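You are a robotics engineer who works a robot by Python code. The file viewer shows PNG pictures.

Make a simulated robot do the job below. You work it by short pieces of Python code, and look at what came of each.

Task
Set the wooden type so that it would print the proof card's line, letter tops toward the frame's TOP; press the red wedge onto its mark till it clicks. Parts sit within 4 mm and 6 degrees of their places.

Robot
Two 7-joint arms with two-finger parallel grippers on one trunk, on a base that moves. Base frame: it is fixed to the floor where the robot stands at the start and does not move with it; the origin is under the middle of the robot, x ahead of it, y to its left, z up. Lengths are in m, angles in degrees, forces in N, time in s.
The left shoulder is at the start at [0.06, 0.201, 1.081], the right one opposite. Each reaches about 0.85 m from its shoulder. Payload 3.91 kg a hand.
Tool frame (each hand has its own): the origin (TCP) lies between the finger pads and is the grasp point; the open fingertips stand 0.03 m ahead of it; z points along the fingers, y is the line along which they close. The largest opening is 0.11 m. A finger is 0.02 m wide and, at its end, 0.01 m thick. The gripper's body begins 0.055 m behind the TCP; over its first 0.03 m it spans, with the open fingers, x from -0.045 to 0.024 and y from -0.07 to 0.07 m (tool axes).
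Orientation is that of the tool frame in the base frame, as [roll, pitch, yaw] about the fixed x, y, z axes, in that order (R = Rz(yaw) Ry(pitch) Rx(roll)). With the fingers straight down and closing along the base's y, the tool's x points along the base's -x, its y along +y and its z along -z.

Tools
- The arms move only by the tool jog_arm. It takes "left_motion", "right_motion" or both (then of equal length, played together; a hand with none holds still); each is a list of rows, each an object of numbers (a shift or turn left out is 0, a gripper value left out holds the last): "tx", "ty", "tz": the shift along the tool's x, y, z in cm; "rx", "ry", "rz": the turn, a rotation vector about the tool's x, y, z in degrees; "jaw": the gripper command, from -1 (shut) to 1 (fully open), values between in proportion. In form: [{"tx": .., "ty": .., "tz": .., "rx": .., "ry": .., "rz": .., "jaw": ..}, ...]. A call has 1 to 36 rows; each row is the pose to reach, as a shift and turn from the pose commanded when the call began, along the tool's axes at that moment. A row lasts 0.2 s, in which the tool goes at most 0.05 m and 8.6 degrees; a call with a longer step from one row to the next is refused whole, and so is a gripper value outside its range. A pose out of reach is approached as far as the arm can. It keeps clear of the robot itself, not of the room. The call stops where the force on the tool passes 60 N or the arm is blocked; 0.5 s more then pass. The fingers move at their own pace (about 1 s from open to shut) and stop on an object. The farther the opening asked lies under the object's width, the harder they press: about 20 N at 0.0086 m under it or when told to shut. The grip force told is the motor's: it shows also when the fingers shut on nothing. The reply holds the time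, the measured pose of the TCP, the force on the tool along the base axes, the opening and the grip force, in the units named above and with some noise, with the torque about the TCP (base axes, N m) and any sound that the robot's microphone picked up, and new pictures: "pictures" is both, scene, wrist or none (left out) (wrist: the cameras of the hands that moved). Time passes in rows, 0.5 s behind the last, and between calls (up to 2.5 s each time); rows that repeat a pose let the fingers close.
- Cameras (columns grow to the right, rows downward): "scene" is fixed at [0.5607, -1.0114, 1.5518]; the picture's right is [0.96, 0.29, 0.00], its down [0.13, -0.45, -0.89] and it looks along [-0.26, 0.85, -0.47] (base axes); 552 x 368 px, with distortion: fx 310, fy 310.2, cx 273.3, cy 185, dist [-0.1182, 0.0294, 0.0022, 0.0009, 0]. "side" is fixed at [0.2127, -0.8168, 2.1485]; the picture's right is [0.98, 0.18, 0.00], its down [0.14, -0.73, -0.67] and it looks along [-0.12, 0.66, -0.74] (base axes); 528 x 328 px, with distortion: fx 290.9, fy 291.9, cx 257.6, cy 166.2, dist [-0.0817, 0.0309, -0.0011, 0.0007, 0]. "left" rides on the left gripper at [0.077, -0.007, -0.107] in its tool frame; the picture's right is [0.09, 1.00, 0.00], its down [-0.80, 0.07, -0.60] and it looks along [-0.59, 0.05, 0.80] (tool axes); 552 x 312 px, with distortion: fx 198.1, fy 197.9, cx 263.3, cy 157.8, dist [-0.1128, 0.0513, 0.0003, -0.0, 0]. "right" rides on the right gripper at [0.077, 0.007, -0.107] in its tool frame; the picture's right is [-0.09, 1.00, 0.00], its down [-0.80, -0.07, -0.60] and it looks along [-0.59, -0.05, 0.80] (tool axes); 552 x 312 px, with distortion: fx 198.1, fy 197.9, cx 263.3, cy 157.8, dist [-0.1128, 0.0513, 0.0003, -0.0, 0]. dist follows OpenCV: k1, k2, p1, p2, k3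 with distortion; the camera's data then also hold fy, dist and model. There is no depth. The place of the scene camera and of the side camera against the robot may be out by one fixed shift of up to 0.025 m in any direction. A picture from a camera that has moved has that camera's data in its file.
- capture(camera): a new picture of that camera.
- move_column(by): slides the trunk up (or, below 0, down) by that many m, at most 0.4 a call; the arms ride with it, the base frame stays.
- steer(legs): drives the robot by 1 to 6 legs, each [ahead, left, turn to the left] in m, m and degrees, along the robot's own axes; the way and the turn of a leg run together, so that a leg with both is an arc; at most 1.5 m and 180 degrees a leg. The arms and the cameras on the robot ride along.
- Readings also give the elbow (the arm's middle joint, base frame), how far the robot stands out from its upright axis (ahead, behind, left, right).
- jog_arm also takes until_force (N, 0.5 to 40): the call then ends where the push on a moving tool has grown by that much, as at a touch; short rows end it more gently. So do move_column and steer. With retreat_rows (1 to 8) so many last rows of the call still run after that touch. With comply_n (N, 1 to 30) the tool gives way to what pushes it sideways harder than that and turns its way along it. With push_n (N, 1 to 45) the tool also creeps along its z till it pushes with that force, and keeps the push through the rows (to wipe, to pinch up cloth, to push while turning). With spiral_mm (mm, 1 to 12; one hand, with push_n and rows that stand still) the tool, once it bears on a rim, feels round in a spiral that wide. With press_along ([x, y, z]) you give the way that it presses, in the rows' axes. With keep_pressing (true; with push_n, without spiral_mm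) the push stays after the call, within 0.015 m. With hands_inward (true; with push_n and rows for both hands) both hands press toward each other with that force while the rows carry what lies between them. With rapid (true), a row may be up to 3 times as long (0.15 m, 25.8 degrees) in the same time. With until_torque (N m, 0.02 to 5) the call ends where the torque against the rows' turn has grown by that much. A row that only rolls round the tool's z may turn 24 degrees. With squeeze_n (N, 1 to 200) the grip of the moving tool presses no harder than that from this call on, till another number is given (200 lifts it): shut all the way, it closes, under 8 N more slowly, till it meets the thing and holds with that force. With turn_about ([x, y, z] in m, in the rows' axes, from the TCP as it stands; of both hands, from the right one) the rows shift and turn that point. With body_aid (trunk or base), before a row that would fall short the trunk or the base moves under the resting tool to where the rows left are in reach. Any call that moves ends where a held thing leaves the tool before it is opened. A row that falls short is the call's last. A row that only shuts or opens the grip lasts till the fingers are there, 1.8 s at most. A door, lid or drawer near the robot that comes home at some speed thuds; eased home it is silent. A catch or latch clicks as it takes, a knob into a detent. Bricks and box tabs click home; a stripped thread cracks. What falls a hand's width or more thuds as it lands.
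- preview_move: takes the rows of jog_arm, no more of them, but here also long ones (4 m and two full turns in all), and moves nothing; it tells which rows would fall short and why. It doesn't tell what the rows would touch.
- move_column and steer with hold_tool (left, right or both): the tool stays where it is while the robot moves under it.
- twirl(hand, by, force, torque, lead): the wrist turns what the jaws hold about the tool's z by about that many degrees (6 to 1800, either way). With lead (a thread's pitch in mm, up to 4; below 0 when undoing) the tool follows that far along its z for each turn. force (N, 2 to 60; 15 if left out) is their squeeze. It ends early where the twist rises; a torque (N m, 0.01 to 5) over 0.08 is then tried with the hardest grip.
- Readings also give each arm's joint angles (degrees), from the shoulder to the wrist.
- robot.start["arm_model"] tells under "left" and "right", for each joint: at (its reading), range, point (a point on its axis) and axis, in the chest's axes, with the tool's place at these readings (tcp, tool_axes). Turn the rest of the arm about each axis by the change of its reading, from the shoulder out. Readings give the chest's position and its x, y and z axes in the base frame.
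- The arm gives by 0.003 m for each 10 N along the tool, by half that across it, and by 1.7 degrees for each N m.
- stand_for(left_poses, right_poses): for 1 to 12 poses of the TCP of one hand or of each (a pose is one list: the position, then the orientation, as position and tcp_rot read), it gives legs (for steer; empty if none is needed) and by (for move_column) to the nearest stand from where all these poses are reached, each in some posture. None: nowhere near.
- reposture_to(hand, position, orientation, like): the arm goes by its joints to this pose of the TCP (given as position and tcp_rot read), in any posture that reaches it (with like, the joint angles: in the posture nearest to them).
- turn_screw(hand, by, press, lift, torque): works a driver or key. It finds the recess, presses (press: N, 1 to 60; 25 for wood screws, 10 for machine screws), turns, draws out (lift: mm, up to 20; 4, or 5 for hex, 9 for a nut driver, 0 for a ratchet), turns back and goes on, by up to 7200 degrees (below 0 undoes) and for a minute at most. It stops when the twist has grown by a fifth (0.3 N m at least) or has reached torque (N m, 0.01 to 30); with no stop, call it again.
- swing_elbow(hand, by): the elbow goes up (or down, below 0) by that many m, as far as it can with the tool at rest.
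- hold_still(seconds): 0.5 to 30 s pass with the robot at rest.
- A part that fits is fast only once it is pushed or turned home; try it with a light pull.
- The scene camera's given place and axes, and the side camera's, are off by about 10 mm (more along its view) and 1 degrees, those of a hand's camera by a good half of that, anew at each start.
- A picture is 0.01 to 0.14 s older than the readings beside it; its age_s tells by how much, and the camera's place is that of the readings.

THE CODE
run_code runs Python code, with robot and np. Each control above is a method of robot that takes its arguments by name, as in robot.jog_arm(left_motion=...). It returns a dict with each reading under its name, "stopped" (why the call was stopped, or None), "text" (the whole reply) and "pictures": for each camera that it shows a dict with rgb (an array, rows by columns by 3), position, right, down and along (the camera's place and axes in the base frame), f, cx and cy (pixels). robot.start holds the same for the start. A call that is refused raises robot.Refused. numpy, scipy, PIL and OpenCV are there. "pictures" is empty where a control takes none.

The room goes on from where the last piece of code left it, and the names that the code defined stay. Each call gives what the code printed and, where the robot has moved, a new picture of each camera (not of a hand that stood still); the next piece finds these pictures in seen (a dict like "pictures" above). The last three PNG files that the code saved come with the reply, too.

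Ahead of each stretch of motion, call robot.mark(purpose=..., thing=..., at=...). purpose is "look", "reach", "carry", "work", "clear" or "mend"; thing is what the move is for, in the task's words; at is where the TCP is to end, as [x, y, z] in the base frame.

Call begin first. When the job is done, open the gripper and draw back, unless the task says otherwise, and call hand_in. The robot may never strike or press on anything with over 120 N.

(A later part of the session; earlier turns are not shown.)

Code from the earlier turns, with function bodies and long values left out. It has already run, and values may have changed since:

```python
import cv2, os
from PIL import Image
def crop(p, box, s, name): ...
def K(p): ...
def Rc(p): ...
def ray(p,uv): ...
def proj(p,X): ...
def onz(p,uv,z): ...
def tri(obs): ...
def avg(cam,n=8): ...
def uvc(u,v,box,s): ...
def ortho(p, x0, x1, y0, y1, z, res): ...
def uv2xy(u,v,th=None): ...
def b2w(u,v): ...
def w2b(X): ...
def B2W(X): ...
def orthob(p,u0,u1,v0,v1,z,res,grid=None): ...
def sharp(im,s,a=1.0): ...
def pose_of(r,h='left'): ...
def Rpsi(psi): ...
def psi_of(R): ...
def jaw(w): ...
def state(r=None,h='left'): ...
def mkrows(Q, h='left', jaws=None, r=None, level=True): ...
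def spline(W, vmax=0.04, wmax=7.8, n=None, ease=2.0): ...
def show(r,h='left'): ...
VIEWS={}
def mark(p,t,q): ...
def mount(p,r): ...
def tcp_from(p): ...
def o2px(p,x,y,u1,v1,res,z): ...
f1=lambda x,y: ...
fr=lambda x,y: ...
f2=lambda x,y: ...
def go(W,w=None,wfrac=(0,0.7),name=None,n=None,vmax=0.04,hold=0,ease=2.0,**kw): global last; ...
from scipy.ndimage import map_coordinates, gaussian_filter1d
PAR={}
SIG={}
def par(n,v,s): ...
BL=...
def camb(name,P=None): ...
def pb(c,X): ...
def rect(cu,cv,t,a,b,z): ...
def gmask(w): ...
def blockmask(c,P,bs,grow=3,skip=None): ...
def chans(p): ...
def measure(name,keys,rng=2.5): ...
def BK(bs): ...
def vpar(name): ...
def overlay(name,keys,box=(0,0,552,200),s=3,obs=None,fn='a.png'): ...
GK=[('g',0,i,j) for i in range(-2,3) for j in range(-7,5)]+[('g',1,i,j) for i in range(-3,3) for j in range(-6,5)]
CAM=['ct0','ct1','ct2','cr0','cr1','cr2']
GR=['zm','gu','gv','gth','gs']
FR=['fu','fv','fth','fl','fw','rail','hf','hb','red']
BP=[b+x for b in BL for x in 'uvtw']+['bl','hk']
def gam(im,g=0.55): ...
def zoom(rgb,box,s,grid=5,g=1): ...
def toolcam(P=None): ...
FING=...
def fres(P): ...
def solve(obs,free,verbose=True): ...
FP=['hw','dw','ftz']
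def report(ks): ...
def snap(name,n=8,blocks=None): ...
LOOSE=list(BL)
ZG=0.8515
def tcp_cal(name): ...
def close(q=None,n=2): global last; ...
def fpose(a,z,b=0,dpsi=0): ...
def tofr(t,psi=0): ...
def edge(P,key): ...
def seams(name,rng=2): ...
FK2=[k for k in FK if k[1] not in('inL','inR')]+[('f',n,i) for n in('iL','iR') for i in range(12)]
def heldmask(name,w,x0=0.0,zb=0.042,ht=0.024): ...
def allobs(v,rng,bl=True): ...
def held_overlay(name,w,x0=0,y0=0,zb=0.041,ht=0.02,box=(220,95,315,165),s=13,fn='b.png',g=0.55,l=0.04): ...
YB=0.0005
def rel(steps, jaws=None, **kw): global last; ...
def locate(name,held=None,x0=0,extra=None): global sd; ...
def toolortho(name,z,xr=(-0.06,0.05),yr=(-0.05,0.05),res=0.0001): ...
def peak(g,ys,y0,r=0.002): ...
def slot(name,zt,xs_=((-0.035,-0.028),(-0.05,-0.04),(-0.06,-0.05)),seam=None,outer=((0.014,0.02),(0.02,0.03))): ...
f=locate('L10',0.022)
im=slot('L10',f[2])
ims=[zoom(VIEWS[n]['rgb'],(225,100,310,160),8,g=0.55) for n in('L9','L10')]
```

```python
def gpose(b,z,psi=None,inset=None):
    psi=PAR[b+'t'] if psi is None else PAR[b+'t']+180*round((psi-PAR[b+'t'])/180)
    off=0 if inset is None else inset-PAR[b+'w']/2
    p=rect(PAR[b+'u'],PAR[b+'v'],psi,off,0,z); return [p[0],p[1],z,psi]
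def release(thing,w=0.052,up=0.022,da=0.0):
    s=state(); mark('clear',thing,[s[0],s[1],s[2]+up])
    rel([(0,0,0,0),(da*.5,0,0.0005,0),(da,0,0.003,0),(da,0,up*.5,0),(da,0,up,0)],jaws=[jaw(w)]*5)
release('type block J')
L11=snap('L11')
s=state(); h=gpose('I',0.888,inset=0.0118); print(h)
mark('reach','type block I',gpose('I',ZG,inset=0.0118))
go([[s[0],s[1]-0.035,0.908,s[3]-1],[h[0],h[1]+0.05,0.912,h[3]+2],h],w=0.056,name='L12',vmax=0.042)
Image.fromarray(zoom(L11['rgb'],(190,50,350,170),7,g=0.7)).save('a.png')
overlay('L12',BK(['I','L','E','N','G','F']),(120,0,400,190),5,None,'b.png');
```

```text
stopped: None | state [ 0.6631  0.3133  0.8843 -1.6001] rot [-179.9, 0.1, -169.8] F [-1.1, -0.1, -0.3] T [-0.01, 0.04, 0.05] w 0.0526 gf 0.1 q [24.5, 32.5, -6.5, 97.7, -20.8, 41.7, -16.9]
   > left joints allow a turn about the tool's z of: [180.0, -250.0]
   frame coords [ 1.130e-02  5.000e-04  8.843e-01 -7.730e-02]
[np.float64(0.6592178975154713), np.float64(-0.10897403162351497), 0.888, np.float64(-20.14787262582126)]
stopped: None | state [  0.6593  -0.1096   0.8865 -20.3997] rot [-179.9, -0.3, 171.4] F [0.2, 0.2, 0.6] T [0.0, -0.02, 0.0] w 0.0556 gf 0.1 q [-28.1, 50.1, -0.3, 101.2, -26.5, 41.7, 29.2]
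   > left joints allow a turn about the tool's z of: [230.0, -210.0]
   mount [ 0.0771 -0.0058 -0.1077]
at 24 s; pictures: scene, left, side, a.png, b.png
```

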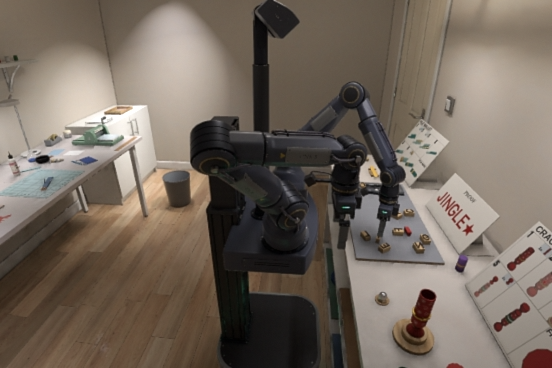

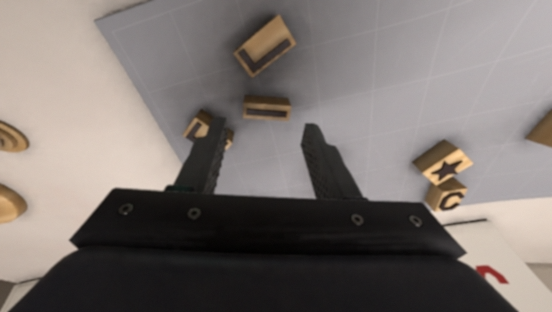

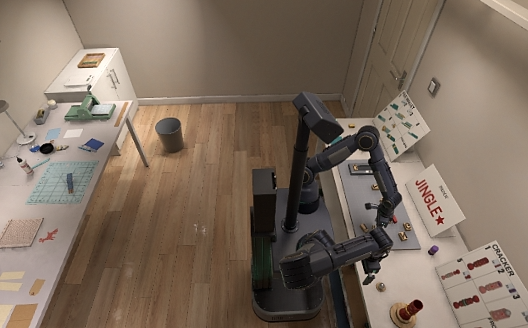

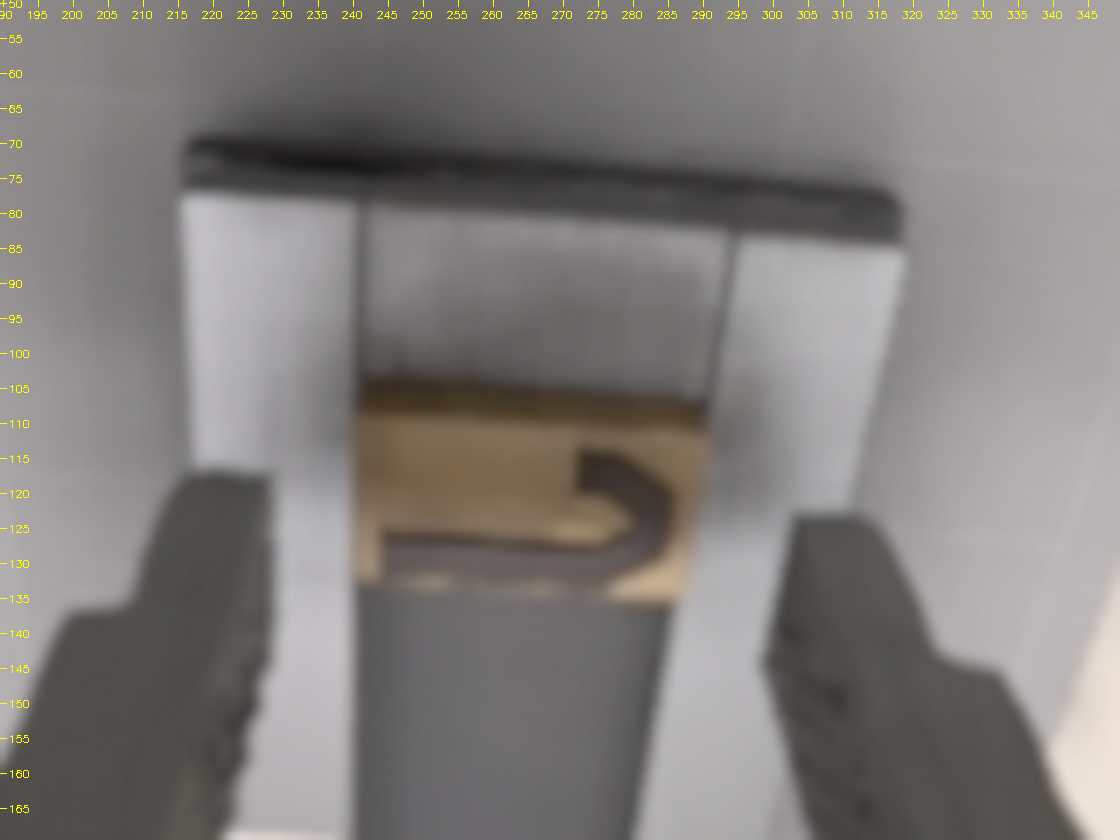

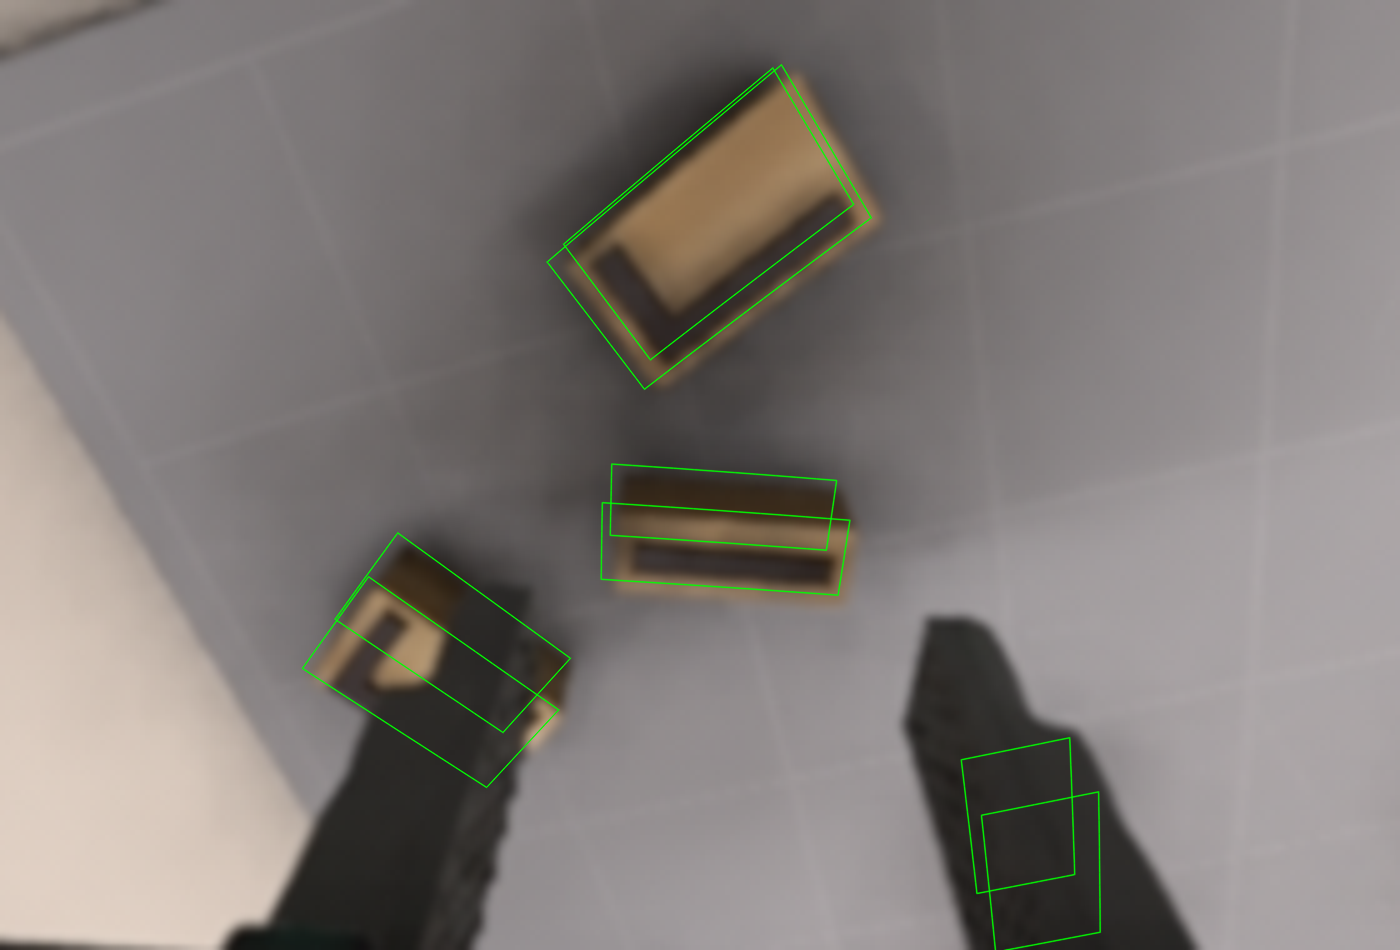

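```python
FING+= [(.0526,1,-1,(228.7,116.9),.4),(.0526,1,1,(302.7,122.5),.4),(.0526,-1,1,(298.0,144.0),.5)]
SIG['hk']=(0.02,0.0003)
V=['L1','L2','L3','L4','L5','L6','L12']; VP=sum([vpar(v) for v in V],[])
for b in 'ILE': PAR[b+'u']+=0.0015; PAR[b+'v']+=0.001
for rng in (3,2):
    obs=sum([allobs(v,rng) for v in V],[]); sd=solve(obs,CAM+GR+VP+FR+BP+FP+['bias','biasc','fws'])
report(CAM+GR+FR+FP+['bl','hk','bias','biasc','fws']+vpar('L12'))
for b in BL: print(b,[round(float(PAR[b+x]),4) for x in 'uvtw'])
t,R=tcp_cal('L12'); print(t,psi_of(R),state())
print(fres(PAR).round(1))
overlay('L12',BK(['I','L','E']),(160,0,340,150),7,obs,'b.png');
```

```text
n 1399 rms px 0.233 median 0.112
n 1409 rms px 0.222 median 0.117
{'ct0': (-0.0026, 0.0002), 'ct1': (0.0004, 0.0004), 'ct2': (0.0091, 0.001), 'cr0': (0.0047, 0.0009), 'cr1': (-0.0078, 0.001), 'cr2': (-0.0108, 0.0012), 'zm': (0.8104, 0.0011), 'gu': (0.7232, 0.0005), 'gv': (0.1405, 0.0003), 'gth': (-1.2715, 0.0712), 'gs': (0.05, 0.0001), 'fu': (0.7471, 0.0005), 'fv': (0.3105, 0.0003), 'fth': (-1.5089, 0.0822), 'fl': (0.0952, 0.0001), 'fw': (0.0203, 0.0001), 'rail': (0.0199, 0.0001), 'hf': (0.0209, 0.0001), 'hb': (0.0114, 0.0001), 'red': (0.0166, 0.0002), 'hw': (0.0096, 0.0001), 'dw': (0.0005, 0.0003), 'ftz': (0.0298, 0.0005), 'bl': (0.0411, 0.0001), 'hk': (0.0201, 0.0001), 'bias': (-0.0786, 0.0368), 'biasc': (-0.4789, 0.0656), 'fws': (0.0201, 0.0001), 'L12t0': (-0.0003, 0.0004), 'L12t1': (-0.0004, 0.0004), 'L12t2': (0.0005, 0.0003), 'L12r0': (-0.001, 0.0011), 'L12r1': (0.0007, 0.0009), 'L12r2': (0.0012, 0.0008)}
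J [0.8437, 0.2139, 12.8162, 0.022]
Z [0.7493, 0.1645, 89.2017, 0.0275]
S [0.7712, 0.0675, 37.8762, 0.0345]
C [0.8332, 0.0871, 89.1435, 0.0291]
F [0.7451, -0.06, 88.3654, 0.0239]
I [0.6559, -0.1066, -20.0102, 0.0137]
L [0.6083, -0.0955, 20.8878, 0.0237]
E [0.6659, -0.1659, -57.5019, 0.024]
N [0.7963, -0.157, 5.2917, 0.0279]
G [0.84, -0.1027, 5.3242, 0.0276]
[ 0.6600644  -0.10948616  0.8865483 ] -20.325441546876505 [  0.65931128  -0.10964361   0.8865     -20.3997382 ]
[ 0.2 -0.8 -0.2 -1.   0.  -0.1 -0.3  0.4  0.5  0.4  0.5  0.1  1.5  0.5
 -0.7  0.3 -0.5 -0.6 -0.6  0.8]
at 24 s; pictures: b.png
```

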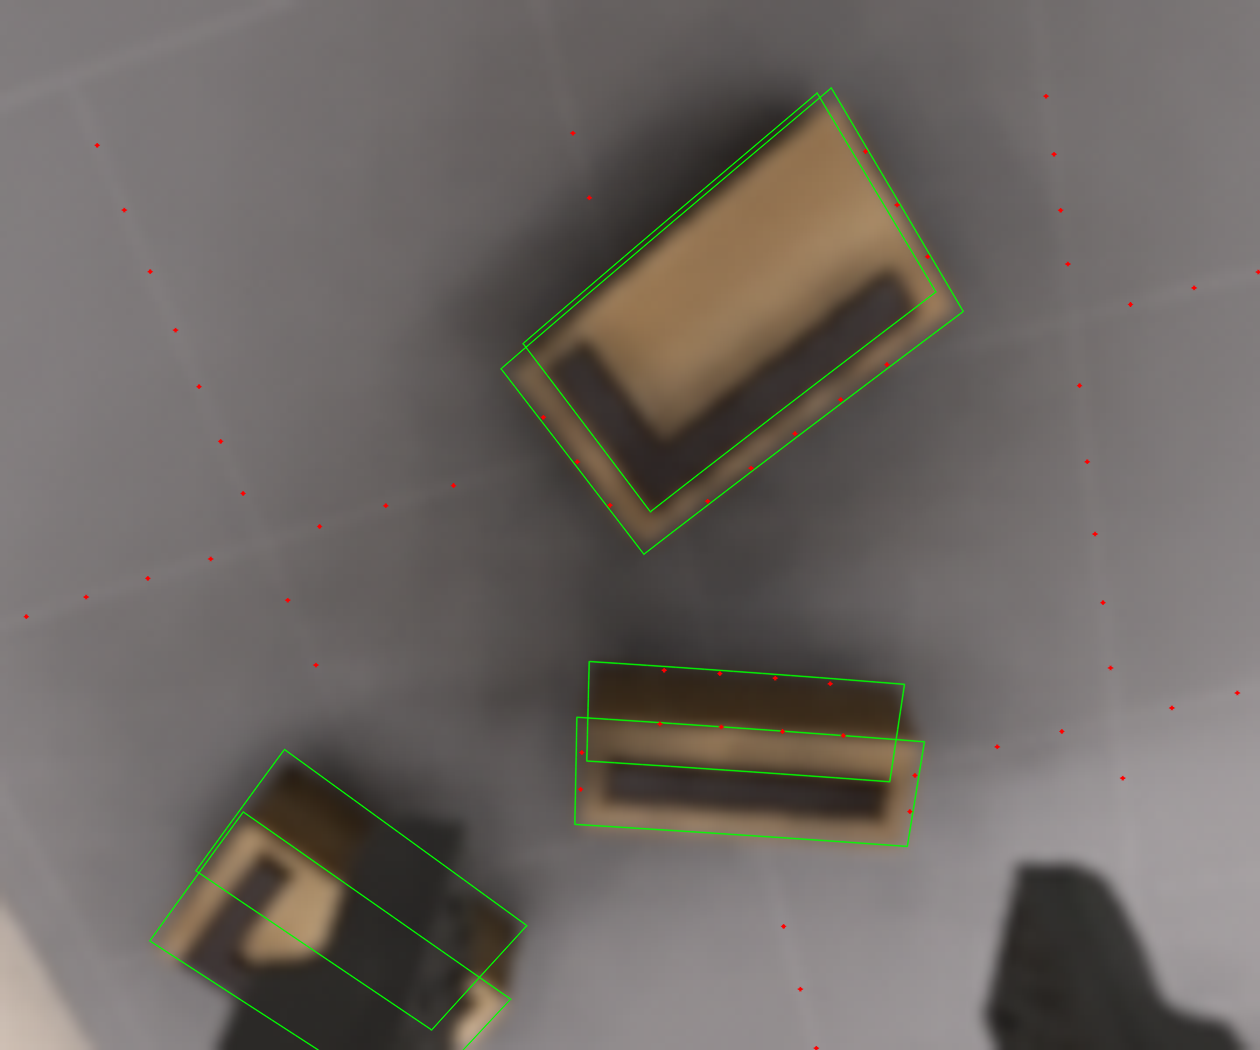

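```python
ZG=0.853
def calerr(name):
    t,R=tcp_cal(name); return np.r_[t,psi_of(R)]-state()
def unwrap(q,s): q=np.array(q,float); q[3]=s[3]+(q[3]-s[3]+180)%360-180; return q
def descend(b,name,psi=None,inset=None,w=0.052):
    s=state(); e=calerr(name); e[3]=(e[3]+180)%360-180
    g=unwrap(np.array(gpose(b,ZG,psi,inset))-e,s)
    m=g.copy(); m[2]=0.868; m[:2]=g[:2]*0.9+s[:2]*0.1
    go([m,g],w=w,vmax=0.018)
    return gpose(b,ZG,psi,inset)
def seen_at(name):
    snap(name)
    for k in vpar(name): SIG[k]=(0,SIG[k][1]*1.5)
    for rng in(2.5,1.5):
        obs=measure(name,GK+FK2,rng); solve(obs,vpar(name),False)
    t,R=tcp_cal(name); print('   seen',t.round(4),round(psi_of(R),2),'n',len(obs)); return np.r_[t,psi_of(R)]
def grab(g,name):
    c=seen_at(name); s=state(); d=unwrap(g,c)-c; print('   corr',d.round(4))
    close(s+d,n=1)
g=descend('I','L12',inset=0.0123); print(g)
grab(g,'L13')
LOOSE.remove('I'); c=seen_at('L14')
held_overlay('L14',0.014,0.0053,YB,zb=c[2]-PAR['zm'],fn='a.png')
```

```text
stopped: None | state [  0.661   -0.1086   0.8533 -19.9001] rot [179.9, -0.1, 171.9] F [0.4, -0.8, 0.8] T [0.01, 0.02, -0.04] w 0.0515 gf 0.0 q [-28.0, 54.5, -2.2, 101.3, -27.9, 36.8, 30.7]
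   > left joints allow a turn about the tool's z of: [230.0, -210.0]
[np.float64(0.6610328807417155), np.float64(-0.108466132937208), 0.853, np.float64(-20.01015557052049)]
   seen [ 0.6604 -0.1075  0.8534] -19.78 n 161
   corr [ 0.0007 -0.001  -0.0004 -0.2253]
stopped: None | state [  0.6611  -0.1086   0.854  -20.1998] rot [179.8, 0.1, 171.6] F [0.7, 1.2, 0.4] T [-0.01, 0.0, 0.03] w 0.0393 gf 20.0 q [-28.1, 54.6, -2.1, 101.2, -27.9, 36.6, 30.6]
   > left joints allow a turn about the tool's z of: [230.0, -210.0]
   seen [ 0.6612 -0.1093  0.8529] -20.2 n 167
at 26 s; pictures: scene, left, side, a.png
```

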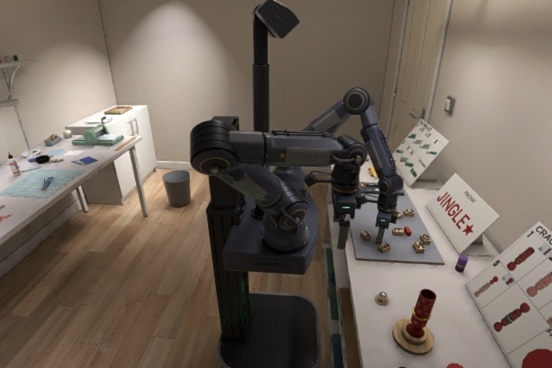

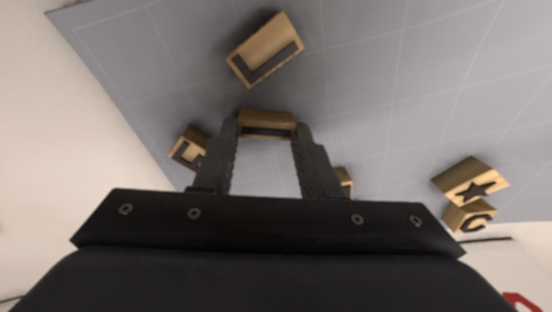

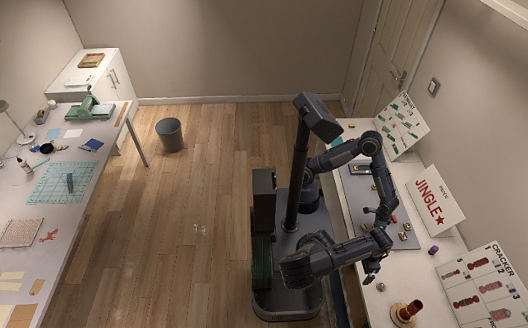

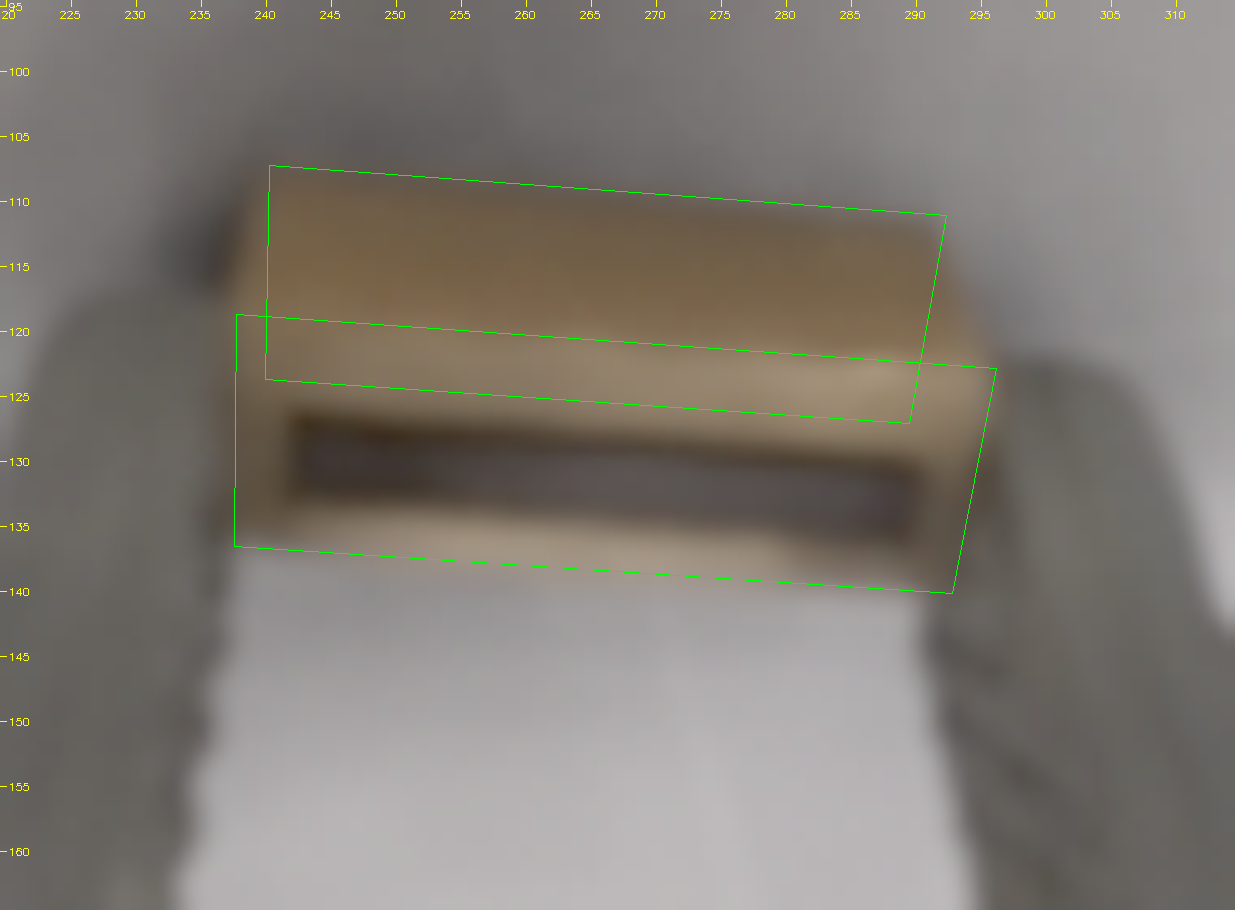

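```python
AEND=0.0225
def placedmask(name):
    c=camb(name); m=np.zeros((312,552),np.uint8)
    X=np.array([fpose(a,z,b)[:3] for a in np.linspace(0,AEND+.001,12) for b in(-.0215,.0215) for z in(0.822,0.845)])
    cc=(B2W(X)-c['position'])@Rc(c).T; ok=(cc[:,2]>0.02)&(np.abs(cc[:,:2]/cc[:,2:])<2).all(1)
    if ok.sum()>3: cv2.fillConvexPoly(m,cv2.convexHull(pb(c,X[ok]).round().astype(np.int32)),1)
    return cv2.dilate(m,np.ones((5,5),np.uint8))
def frameortho(name,z,a0,a1,res=0.0001,bw=0.05,g=0.7):
    c=camb(name); As=a1-np.arange(int((a1-a0)/res))*res; Bs=bw-np.arange(int(2*bw/res))*res
    B_,A_=np.meshgrid(Bs,As); X=rect(PAR['fu'],PAR['fv'],PAR['fth'],A_.ravel()-PAR['fl'],B_.ravel(),np.full(A_.size,z)).T
    uv=pb(c,X).astype(np.float32); im=cv2.remap(gam(c['rgb'],g),uv[:,0].reshape(A_.shape),uv[:,1].reshape(A_.shape),cv2.INTER_CUBIC)
    im=np.ascontiguousarray(im.transpose(1,0,2)[:,::-1][::-1])  # a to the right -> then viewer at +b
    im=np.ascontiguousarray(im[:,::-1])
    for a in np.arange(np.ceil(a0/0.005)*0.005,a1,0.005):
        x=int(round((a1-a)/res)); k=round(a*1000); cv2.line(im,(x,0),(x,14 if k%10==0 else 7),(255,255,0),1)
        if k%10==0: cv2.putText(im,str(k),(x-10,28),0,.45,(255,255,0),1)
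    return im
def fitview(name,extra=None):
    if extra is not None: VIEWS[name]['extra']=VIEWS[name].get('extra',0)|extra(name)
    for k in vpar(name): SIG[k]=(0,0.00075 if k[-2]=='t' else 0.003)
    for rng in(2.5,1.5): solve(allobs(name,rng,False),vpar(name),False)
fitview('L11',placedmask)
Image.fromarray(frameortho('L11',0.8418,-0.02,0.06,bw=0.035)).save('b.png')
HB=c[2]-PAR['zm']; XN=0.0123
def carry(thing,name,w,mid=None,gap=0.004):
    s=state(); h=np.array(fpose(AEND+XN+gap,0.8313+HB+0.0035)); h=unwrap(h,s) if abs(s[3])<120 else h
    mark('carry',thing,fpose(AEND+XN,0.8218+HB))
    p1=s.copy(); p1[2]=0.888; p1[:2]+=0.02*(h[:2]-s[:2])
    p2=s+(h-s)*0.22; p2[2]=0.912
    p3=s+(h-s)*0.9; p3[0]=0.5*(p3[0]+h[0]+0.012); p3[2]=0.910; p3[3]=s[3]+(h[3]-s[3])*0.96
    p4=h.copy(); p4[0]+=0.003; p4[2]=0.893
    go([p1,p2,p3,p4,h],vmax=0.04,ease=2.5)
    f=locate(name,w,XN-w/2,placedmask); im=slot(name,f[2])
    return f,im
f,im=carry('type block I','L15',0.014)
Image.fromarray(gam(np.clip(im,0,255),0.6)).save('a.png')
```

```text
stopped: None | state [ 0.6901  0.3117  0.8755 -1.5008] rot [-179.7, 0.3, -169.7] F [0.3, 0.0, -1.0] T [0.0, 0.04, -0.02] w 0.0393 gf 20.3 q [23.7, 36.4, -5.8, 92.5, -20.4, 43.1, -16.0]
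   > left joints allow a turn about the tool's z of: [180.0, -250.0]
   seen at [3.740e-02 1.000e-04 8.753e-01 8.120e-02] n 140 tilt [ 0.14 -0.3   0.  ]
   slot centre, width (mm): [('in', -0.035, 0.55, 41.1), ('in', -0.05, 0.3, 41.6), ('in', -0.06, 0.25, 41.7), ('out', 0.014, 0.45, 79.3), ('out', 0.02, 0.4, 79.4)]
at 30 s; pictures: scene, left, side, b.png, a.png
```

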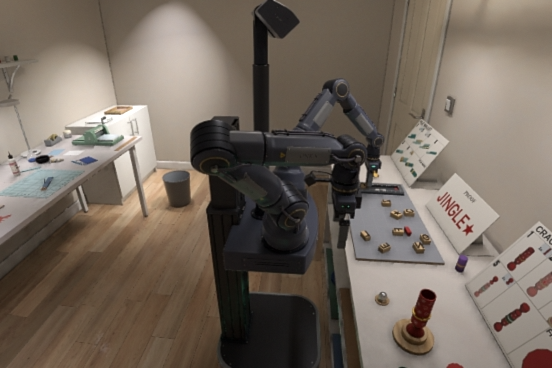

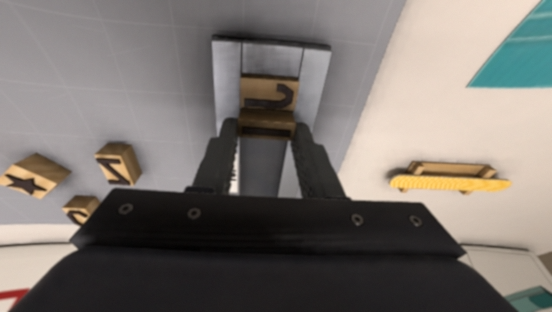

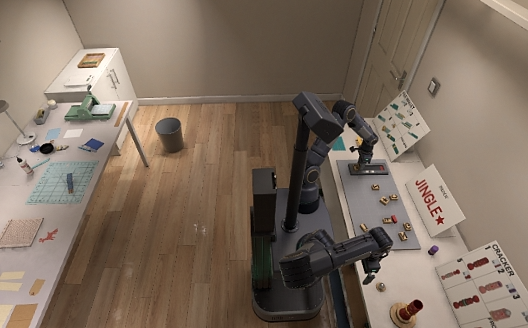

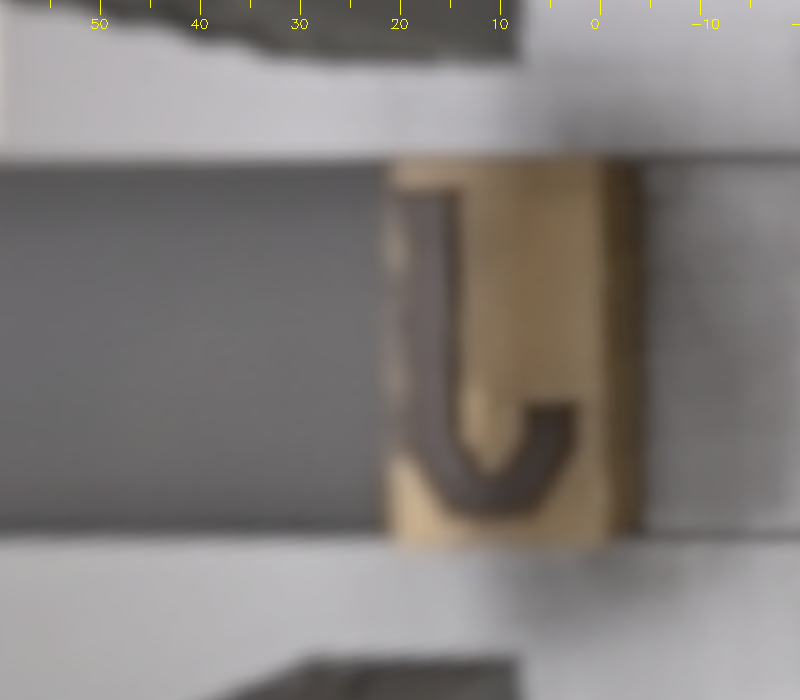

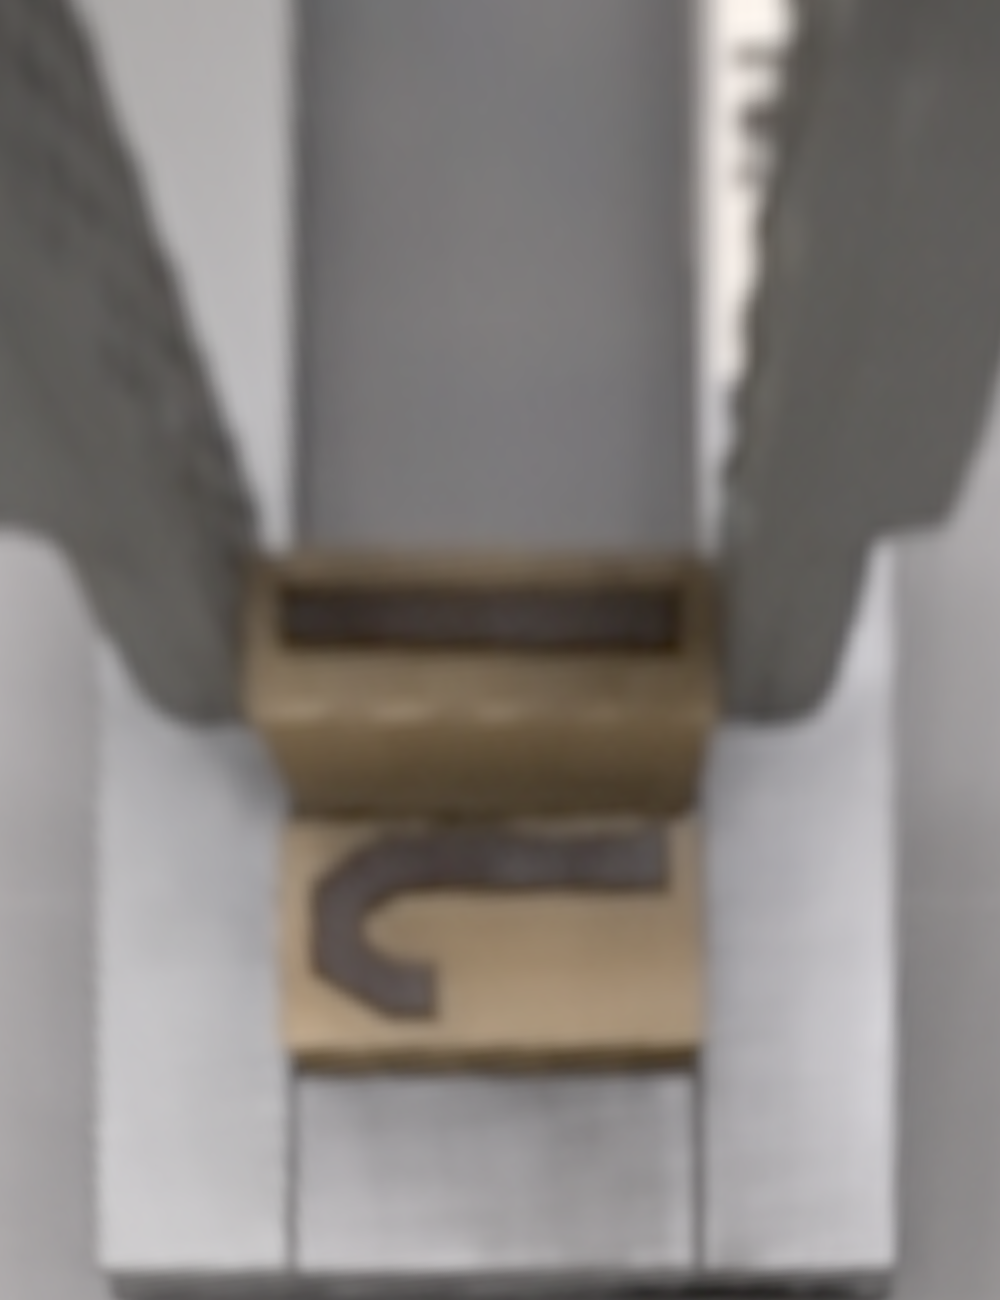

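```python
AEND=0.0218
def insert(f,name,w,F=5,bt=0.0001):
    db=bt-f[1]; dp=-f[3] if abs(f[3])>0.15 else 0; dz=0.8218+HB+0.0018-f[2]; da=AEND+XN-0.003-f[0]
    above=f[2]-HB-0.8313
    rows=[(0,db,-max(above-0.0012,0)*0.6,dp)]
    if abs(db)>0.0004: rows+=[(0,db,-max(above-0.0010,0),dp)]
    z0=rows[-1][2]; n=int(np.ceil((z0-dz)/0.0035))
    rows+=[(0,db,z0+(dz-z0)*(i+1)/n,dp) for i in range(n)]
    m=int(np.ceil(-da/0.002)); rows+=[(da*(i+1)/m,db,dz,dp) for i in range(m)]
    print('   rows',len(rows),'db',round(db,4),'dz',round(dz,4),'da',round(da,4))
    rel(rows,until_force=F)
    f=locate(name,w,XN-w/2,placedmask); im=slot(name,f[2])
    print('   depth left (mm)',round((f[2]-HB-0.8218)*1000,1),'gap (mm)',round((f[0]-XN-AEND)*1000,1))
    Image.fromarray(gam(np.clip(im,0,255),0.6)).save('a.png')
    return f
f=insert(f,'L16',0.014)
```

```text
rows 8 db 0.0 dz -0.0091 da -0.0063
stopped: stopped in row 4 (left hand): the force on the tool changed by as much as was asked; the commanded pose now lies on the row's line, as far along as the tool got | state [ 0.6897  0.3123  0.8708 -1.6013] rot [-179.5, 0.3, -169.8] F [0.0, -0.4, 0.2] T [0.01, 0.0, 0.01] w 0.0393 gf 20.2 q [24.0, 36.9, -5.8, 92.4, -20.3, 43.0, -16.2]
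   > left joints allow a turn about the tool's z of: [180.0, -250.0]
   > stopped in row 4 (left hand): the force on the tool changed by as much as was asked; the commanded pose now lies on the row's line, as far along as the tool got
   frame coords [ 3.780e-02  3.000e-04  8.708e-01 -9.240e-02]
   seen at [ 3.840e-02 -5.000e-04  8.723e-01  1.760e-02] n 141 tilt [ 0.33 -0.14  0.  ]
   slot centre, width (mm): [('in', -0.035, 1.3, 41.0), ('in', -0.05, 1.05, 41.5), ('in', -0.06, 1.0, 41.8), ('out', 0.014, 1.25, 79.3), ('out', 0.02, 1.15, 79.3)]
   depth left (mm) 7.9 gap (mm) 4.3
at 32 s; pictures: scene, left, side, a.png
```

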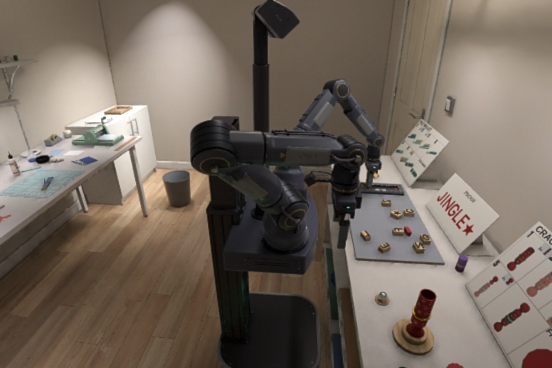

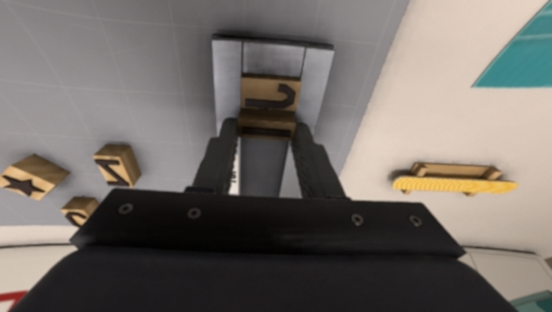

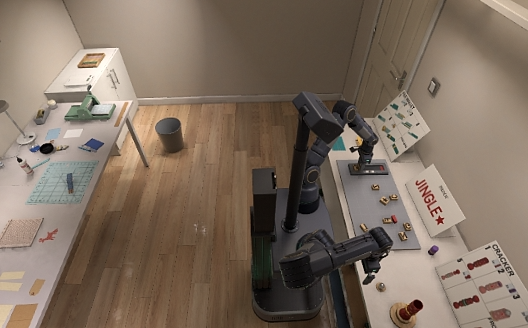

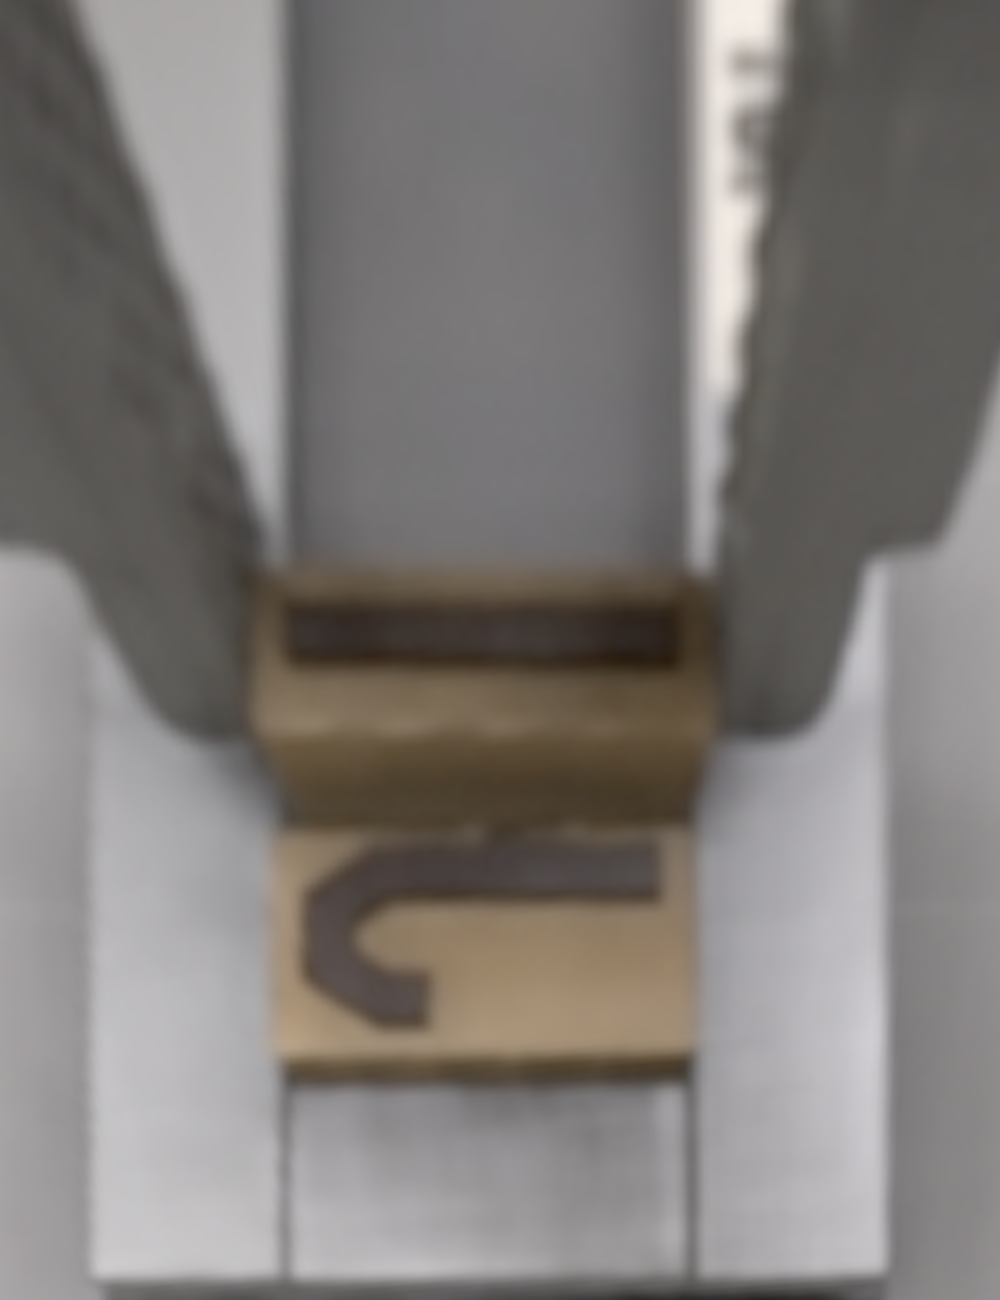

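```python
def insert(f,name,w,db,F=5,lift=0.0):
    dp=-f[3] if abs(f[3])>0.25 else 0; dz=0.8215+HB+0.0015-f[2]; da=AEND+XN-0.003-f[0]
    above=f[2]-HB-0.8300
    rows=[(0,db,lift-max(above-0.0012,0)*0.6,dp),(0,db,-max(above-0.0008,0),dp)]
    z0=rows[-1][2]; n=int(np.ceil((z0-dz)/0.003))
    rows+=[(0,db,z0+(dz-z0)*(i+1)/n,dp) for i in range(n)]
    m=int(np.ceil(-da/0.002)); rows+=[(da*(i+1)/m,db,dz,dp) for i in range(m)]
    print('   rows',len(rows),'db',round(db,4),'dz',round(dz,4),'da',round(da,4))
    rel(rows,until_force=F)
    f=locate(name,w,XN-w/2,placedmask); im=slot(name,f[2])
    print('   depth left (mm)',round((f[2]-HB-0.8215)*1000,1),'gap (mm)',round((f[0]-XN-AEND)*1000,1))
    Image.fromarray(gam(np.clip(im,0,255),0.6)).save('a.png')
    return f
f=insert(f,'L17',0.014,0.0008,lift=0.0004)
```

```text
rows 9 db 0.0008 dz -0.0067 da -0.0073
stopped: stopped in row 9 (left hand): the force on the tool changed by as much as was asked; the commanded pose now lies on the row's line, as far along as the tool got | state [ 0.6859  0.3125  0.8666 -1.5013] rot [-179.5, 0.3, -169.7] F [2.4, 0.4, 0.5] T [-0.01, -0.07, 0.03] w 0.0393 gf 19.9 q [24.4, 37.1, -6.0, 93.2, -20.4, 41.7, -16.4]
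   > left joints allow a turn about the tool's z of: [180.0, -250.0]
   > stopped in row 9 (left hand): the force on the tool changed by as much as was asked; the commanded pose now lies on the row's line, as far along as the tool got
   frame coords [3.400e-02 5.000e-04 8.666e-01 7.600e-03]
   seen at [3.380e-02 3.000e-04 8.663e-01 8.340e-02] n 142 tilt [ 0.31 -0.28 -0.  ]
   slot centre, width (mm): [('in', -0.035, 0.45, 41.1), ('in', -0.05, 0.2, 41.6), ('in', -0.06, 0.1, 41.8), ('out', 0.014, 0.4, 79.2), ('out', 0.02, 0.4, 79.4)]
   depth left (mm) 2.2 gap (mm) -0.3
at 34 s; pictures: scene, left, side, a.png
```

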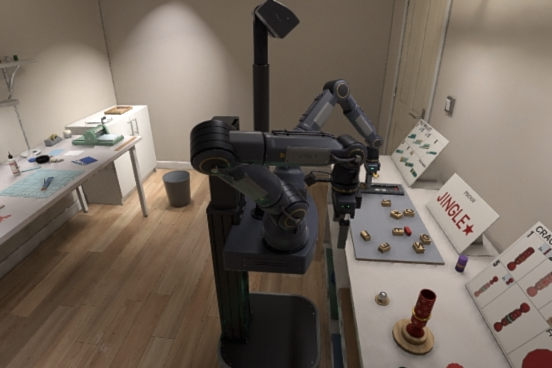

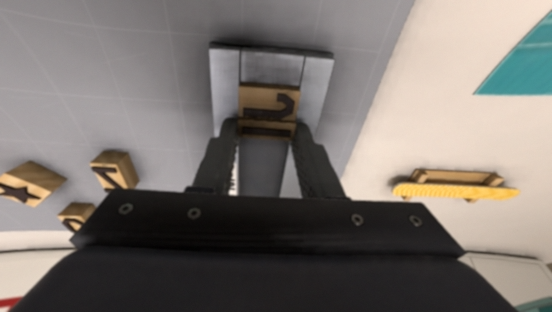

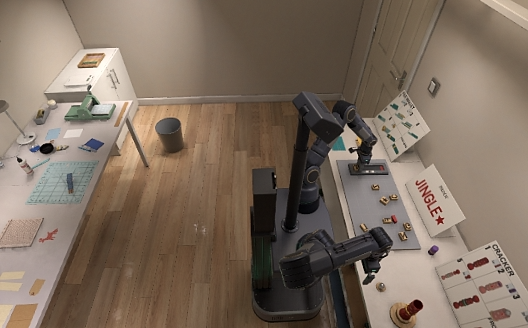

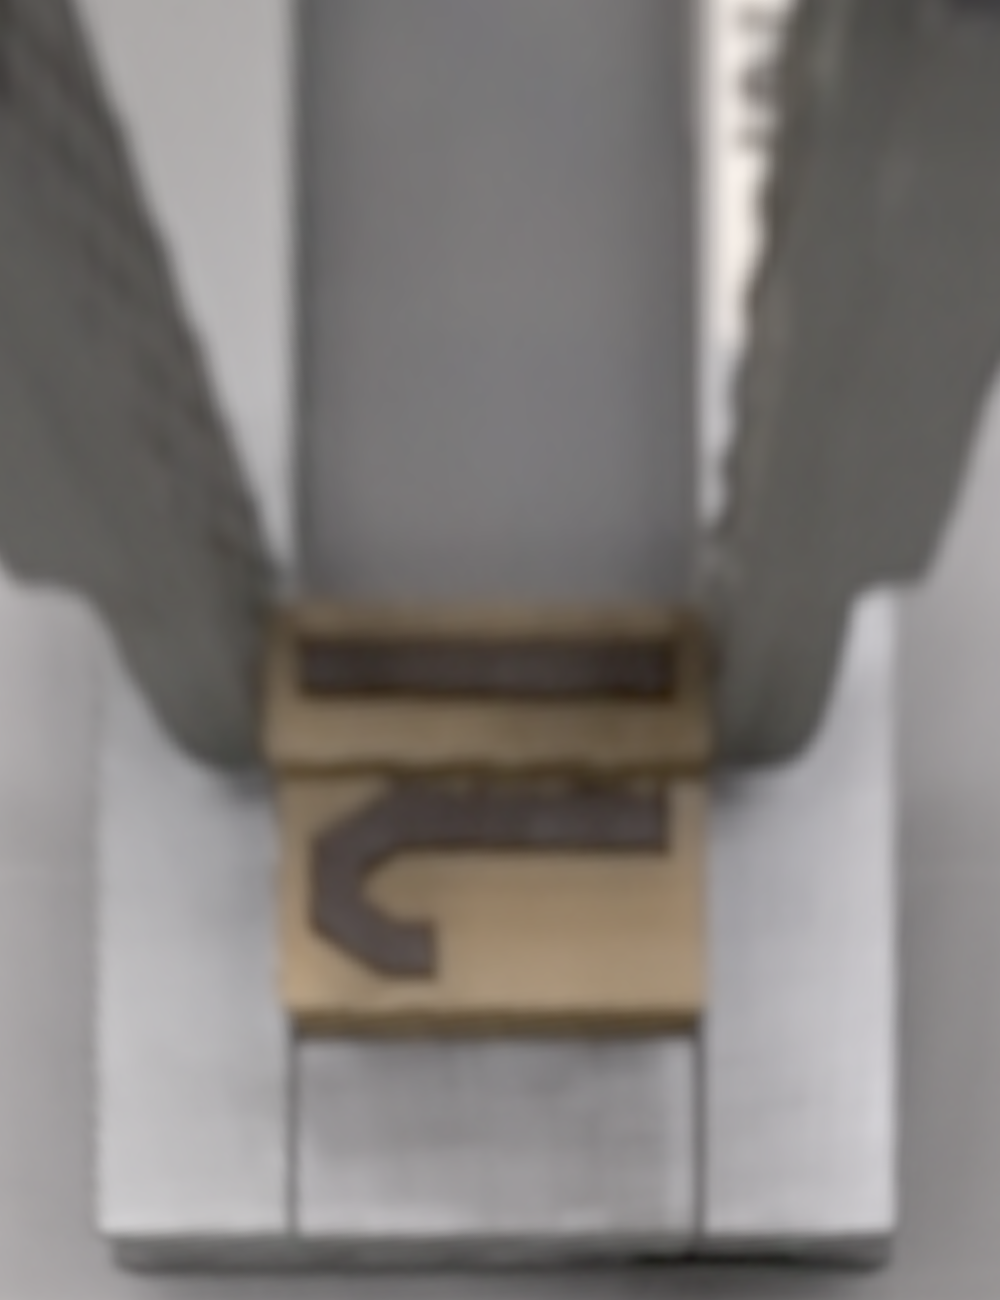

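```python
def seat(f,name,w,extra=0.002):
    d=f[2]-HB-0.8215+extra
    rel([(0.0002,0,-d*0.55,0),(0.0002,0,-d,0)])
    f=locate(name,w,XN-w/2,placedmask); print('   depth left (mm)',round((f[2]-HB-0.8215)*1000,1),'gap (mm)',round((f[0]-XN-AEND)*1000,1)); return f
f=seat(f,'L18',0.014)
if f[2]-HB-0.8215<0.001:
    release('type block I'); AEND+=0.0135
    snap('L19'); fitview('L19',placedmask)
    Image.fromarray(frameortho('L19',0.841,-0.02,0.08,bw=0.035)).save('a.png')
    s=state(); h=gpose('N',0.888); print(h)
    mark('reach','type block N',gpose('N',ZG))
    p2=s+(np.array(h)-s)*0.1; p2[2]=0.908; p3=s+(np.array(h)-s)*0.88; p3[2]=0.912
    go([p2,p3,h],w=0.056,name='L20',vmax=0.043)
    overlay('L20',BK(['L','E','N','G','F']),(150,0,430,190),5,None,'b.png');
```

```text
stopped: None | state [ 0.6857  0.3125  0.8627 -1.6   ] rot [-179.7, 0.0, -169.8] F [-0.5, 2.1, 3.1] T [0.08, 0.05, 0.01] w 0.0394 gf 19.9 q [24.2, 37.8, -6.3, 93.1, -20.7, 41.2, -16.0]
   > left joints allow a turn about the tool's z of: [180.0, -250.0]
   frame coords [ 3.380e-02  4.000e-04  8.627e-01 -9.110e-02]
   seen at [3.390e-02 1.000e-04 8.624e-01 9.650e-02] n 143 tilt [ 0.18 -0.14  0.  ]
   depth left (mm) -1.6 gap (mm) -0.2
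stopped: None | state [ 0.6858  0.3114  0.8831 -1.6   ] rot [-179.7, 0.0, -169.8] F [-0.3, 0.8, -0.5] T [-0.02, 0.02, 0.02] w 0.0523 gf 0.1 q [23.6, 35.0, -6.0, 93.3, -20.3, 43.9, -16.3]
   > left joints allow a turn about the tool's z of: [180.0, -250.0]
   frame coords [ 3.390e-02 -6.000e-04  8.831e-01 -9.110e-02]
[np.float64(0.7962560008061487), np.float64(-0.15699685338436048), 0.888, np.float64(5.291694586801694)]
stopped: None | state [ 0.7973 -0.157   0.8898  5.1997] rot [-179.9, 0.3, -163.0] F [0.2, 0.2, -0.4] T [-0.01, 0.05, 0.0] w 0.0554 gf 0.1 q [-27.7, 67.6, -4.5, 62.4, -16.3, 59.7, 40.1]
   > left joints allow a turn about the tool's z of: [230.0, -160.0]
   mount [ 0.0762 -0.0064 -0.1054]
at 41 s; pictures: scene, left, side, a.png, b.png
```

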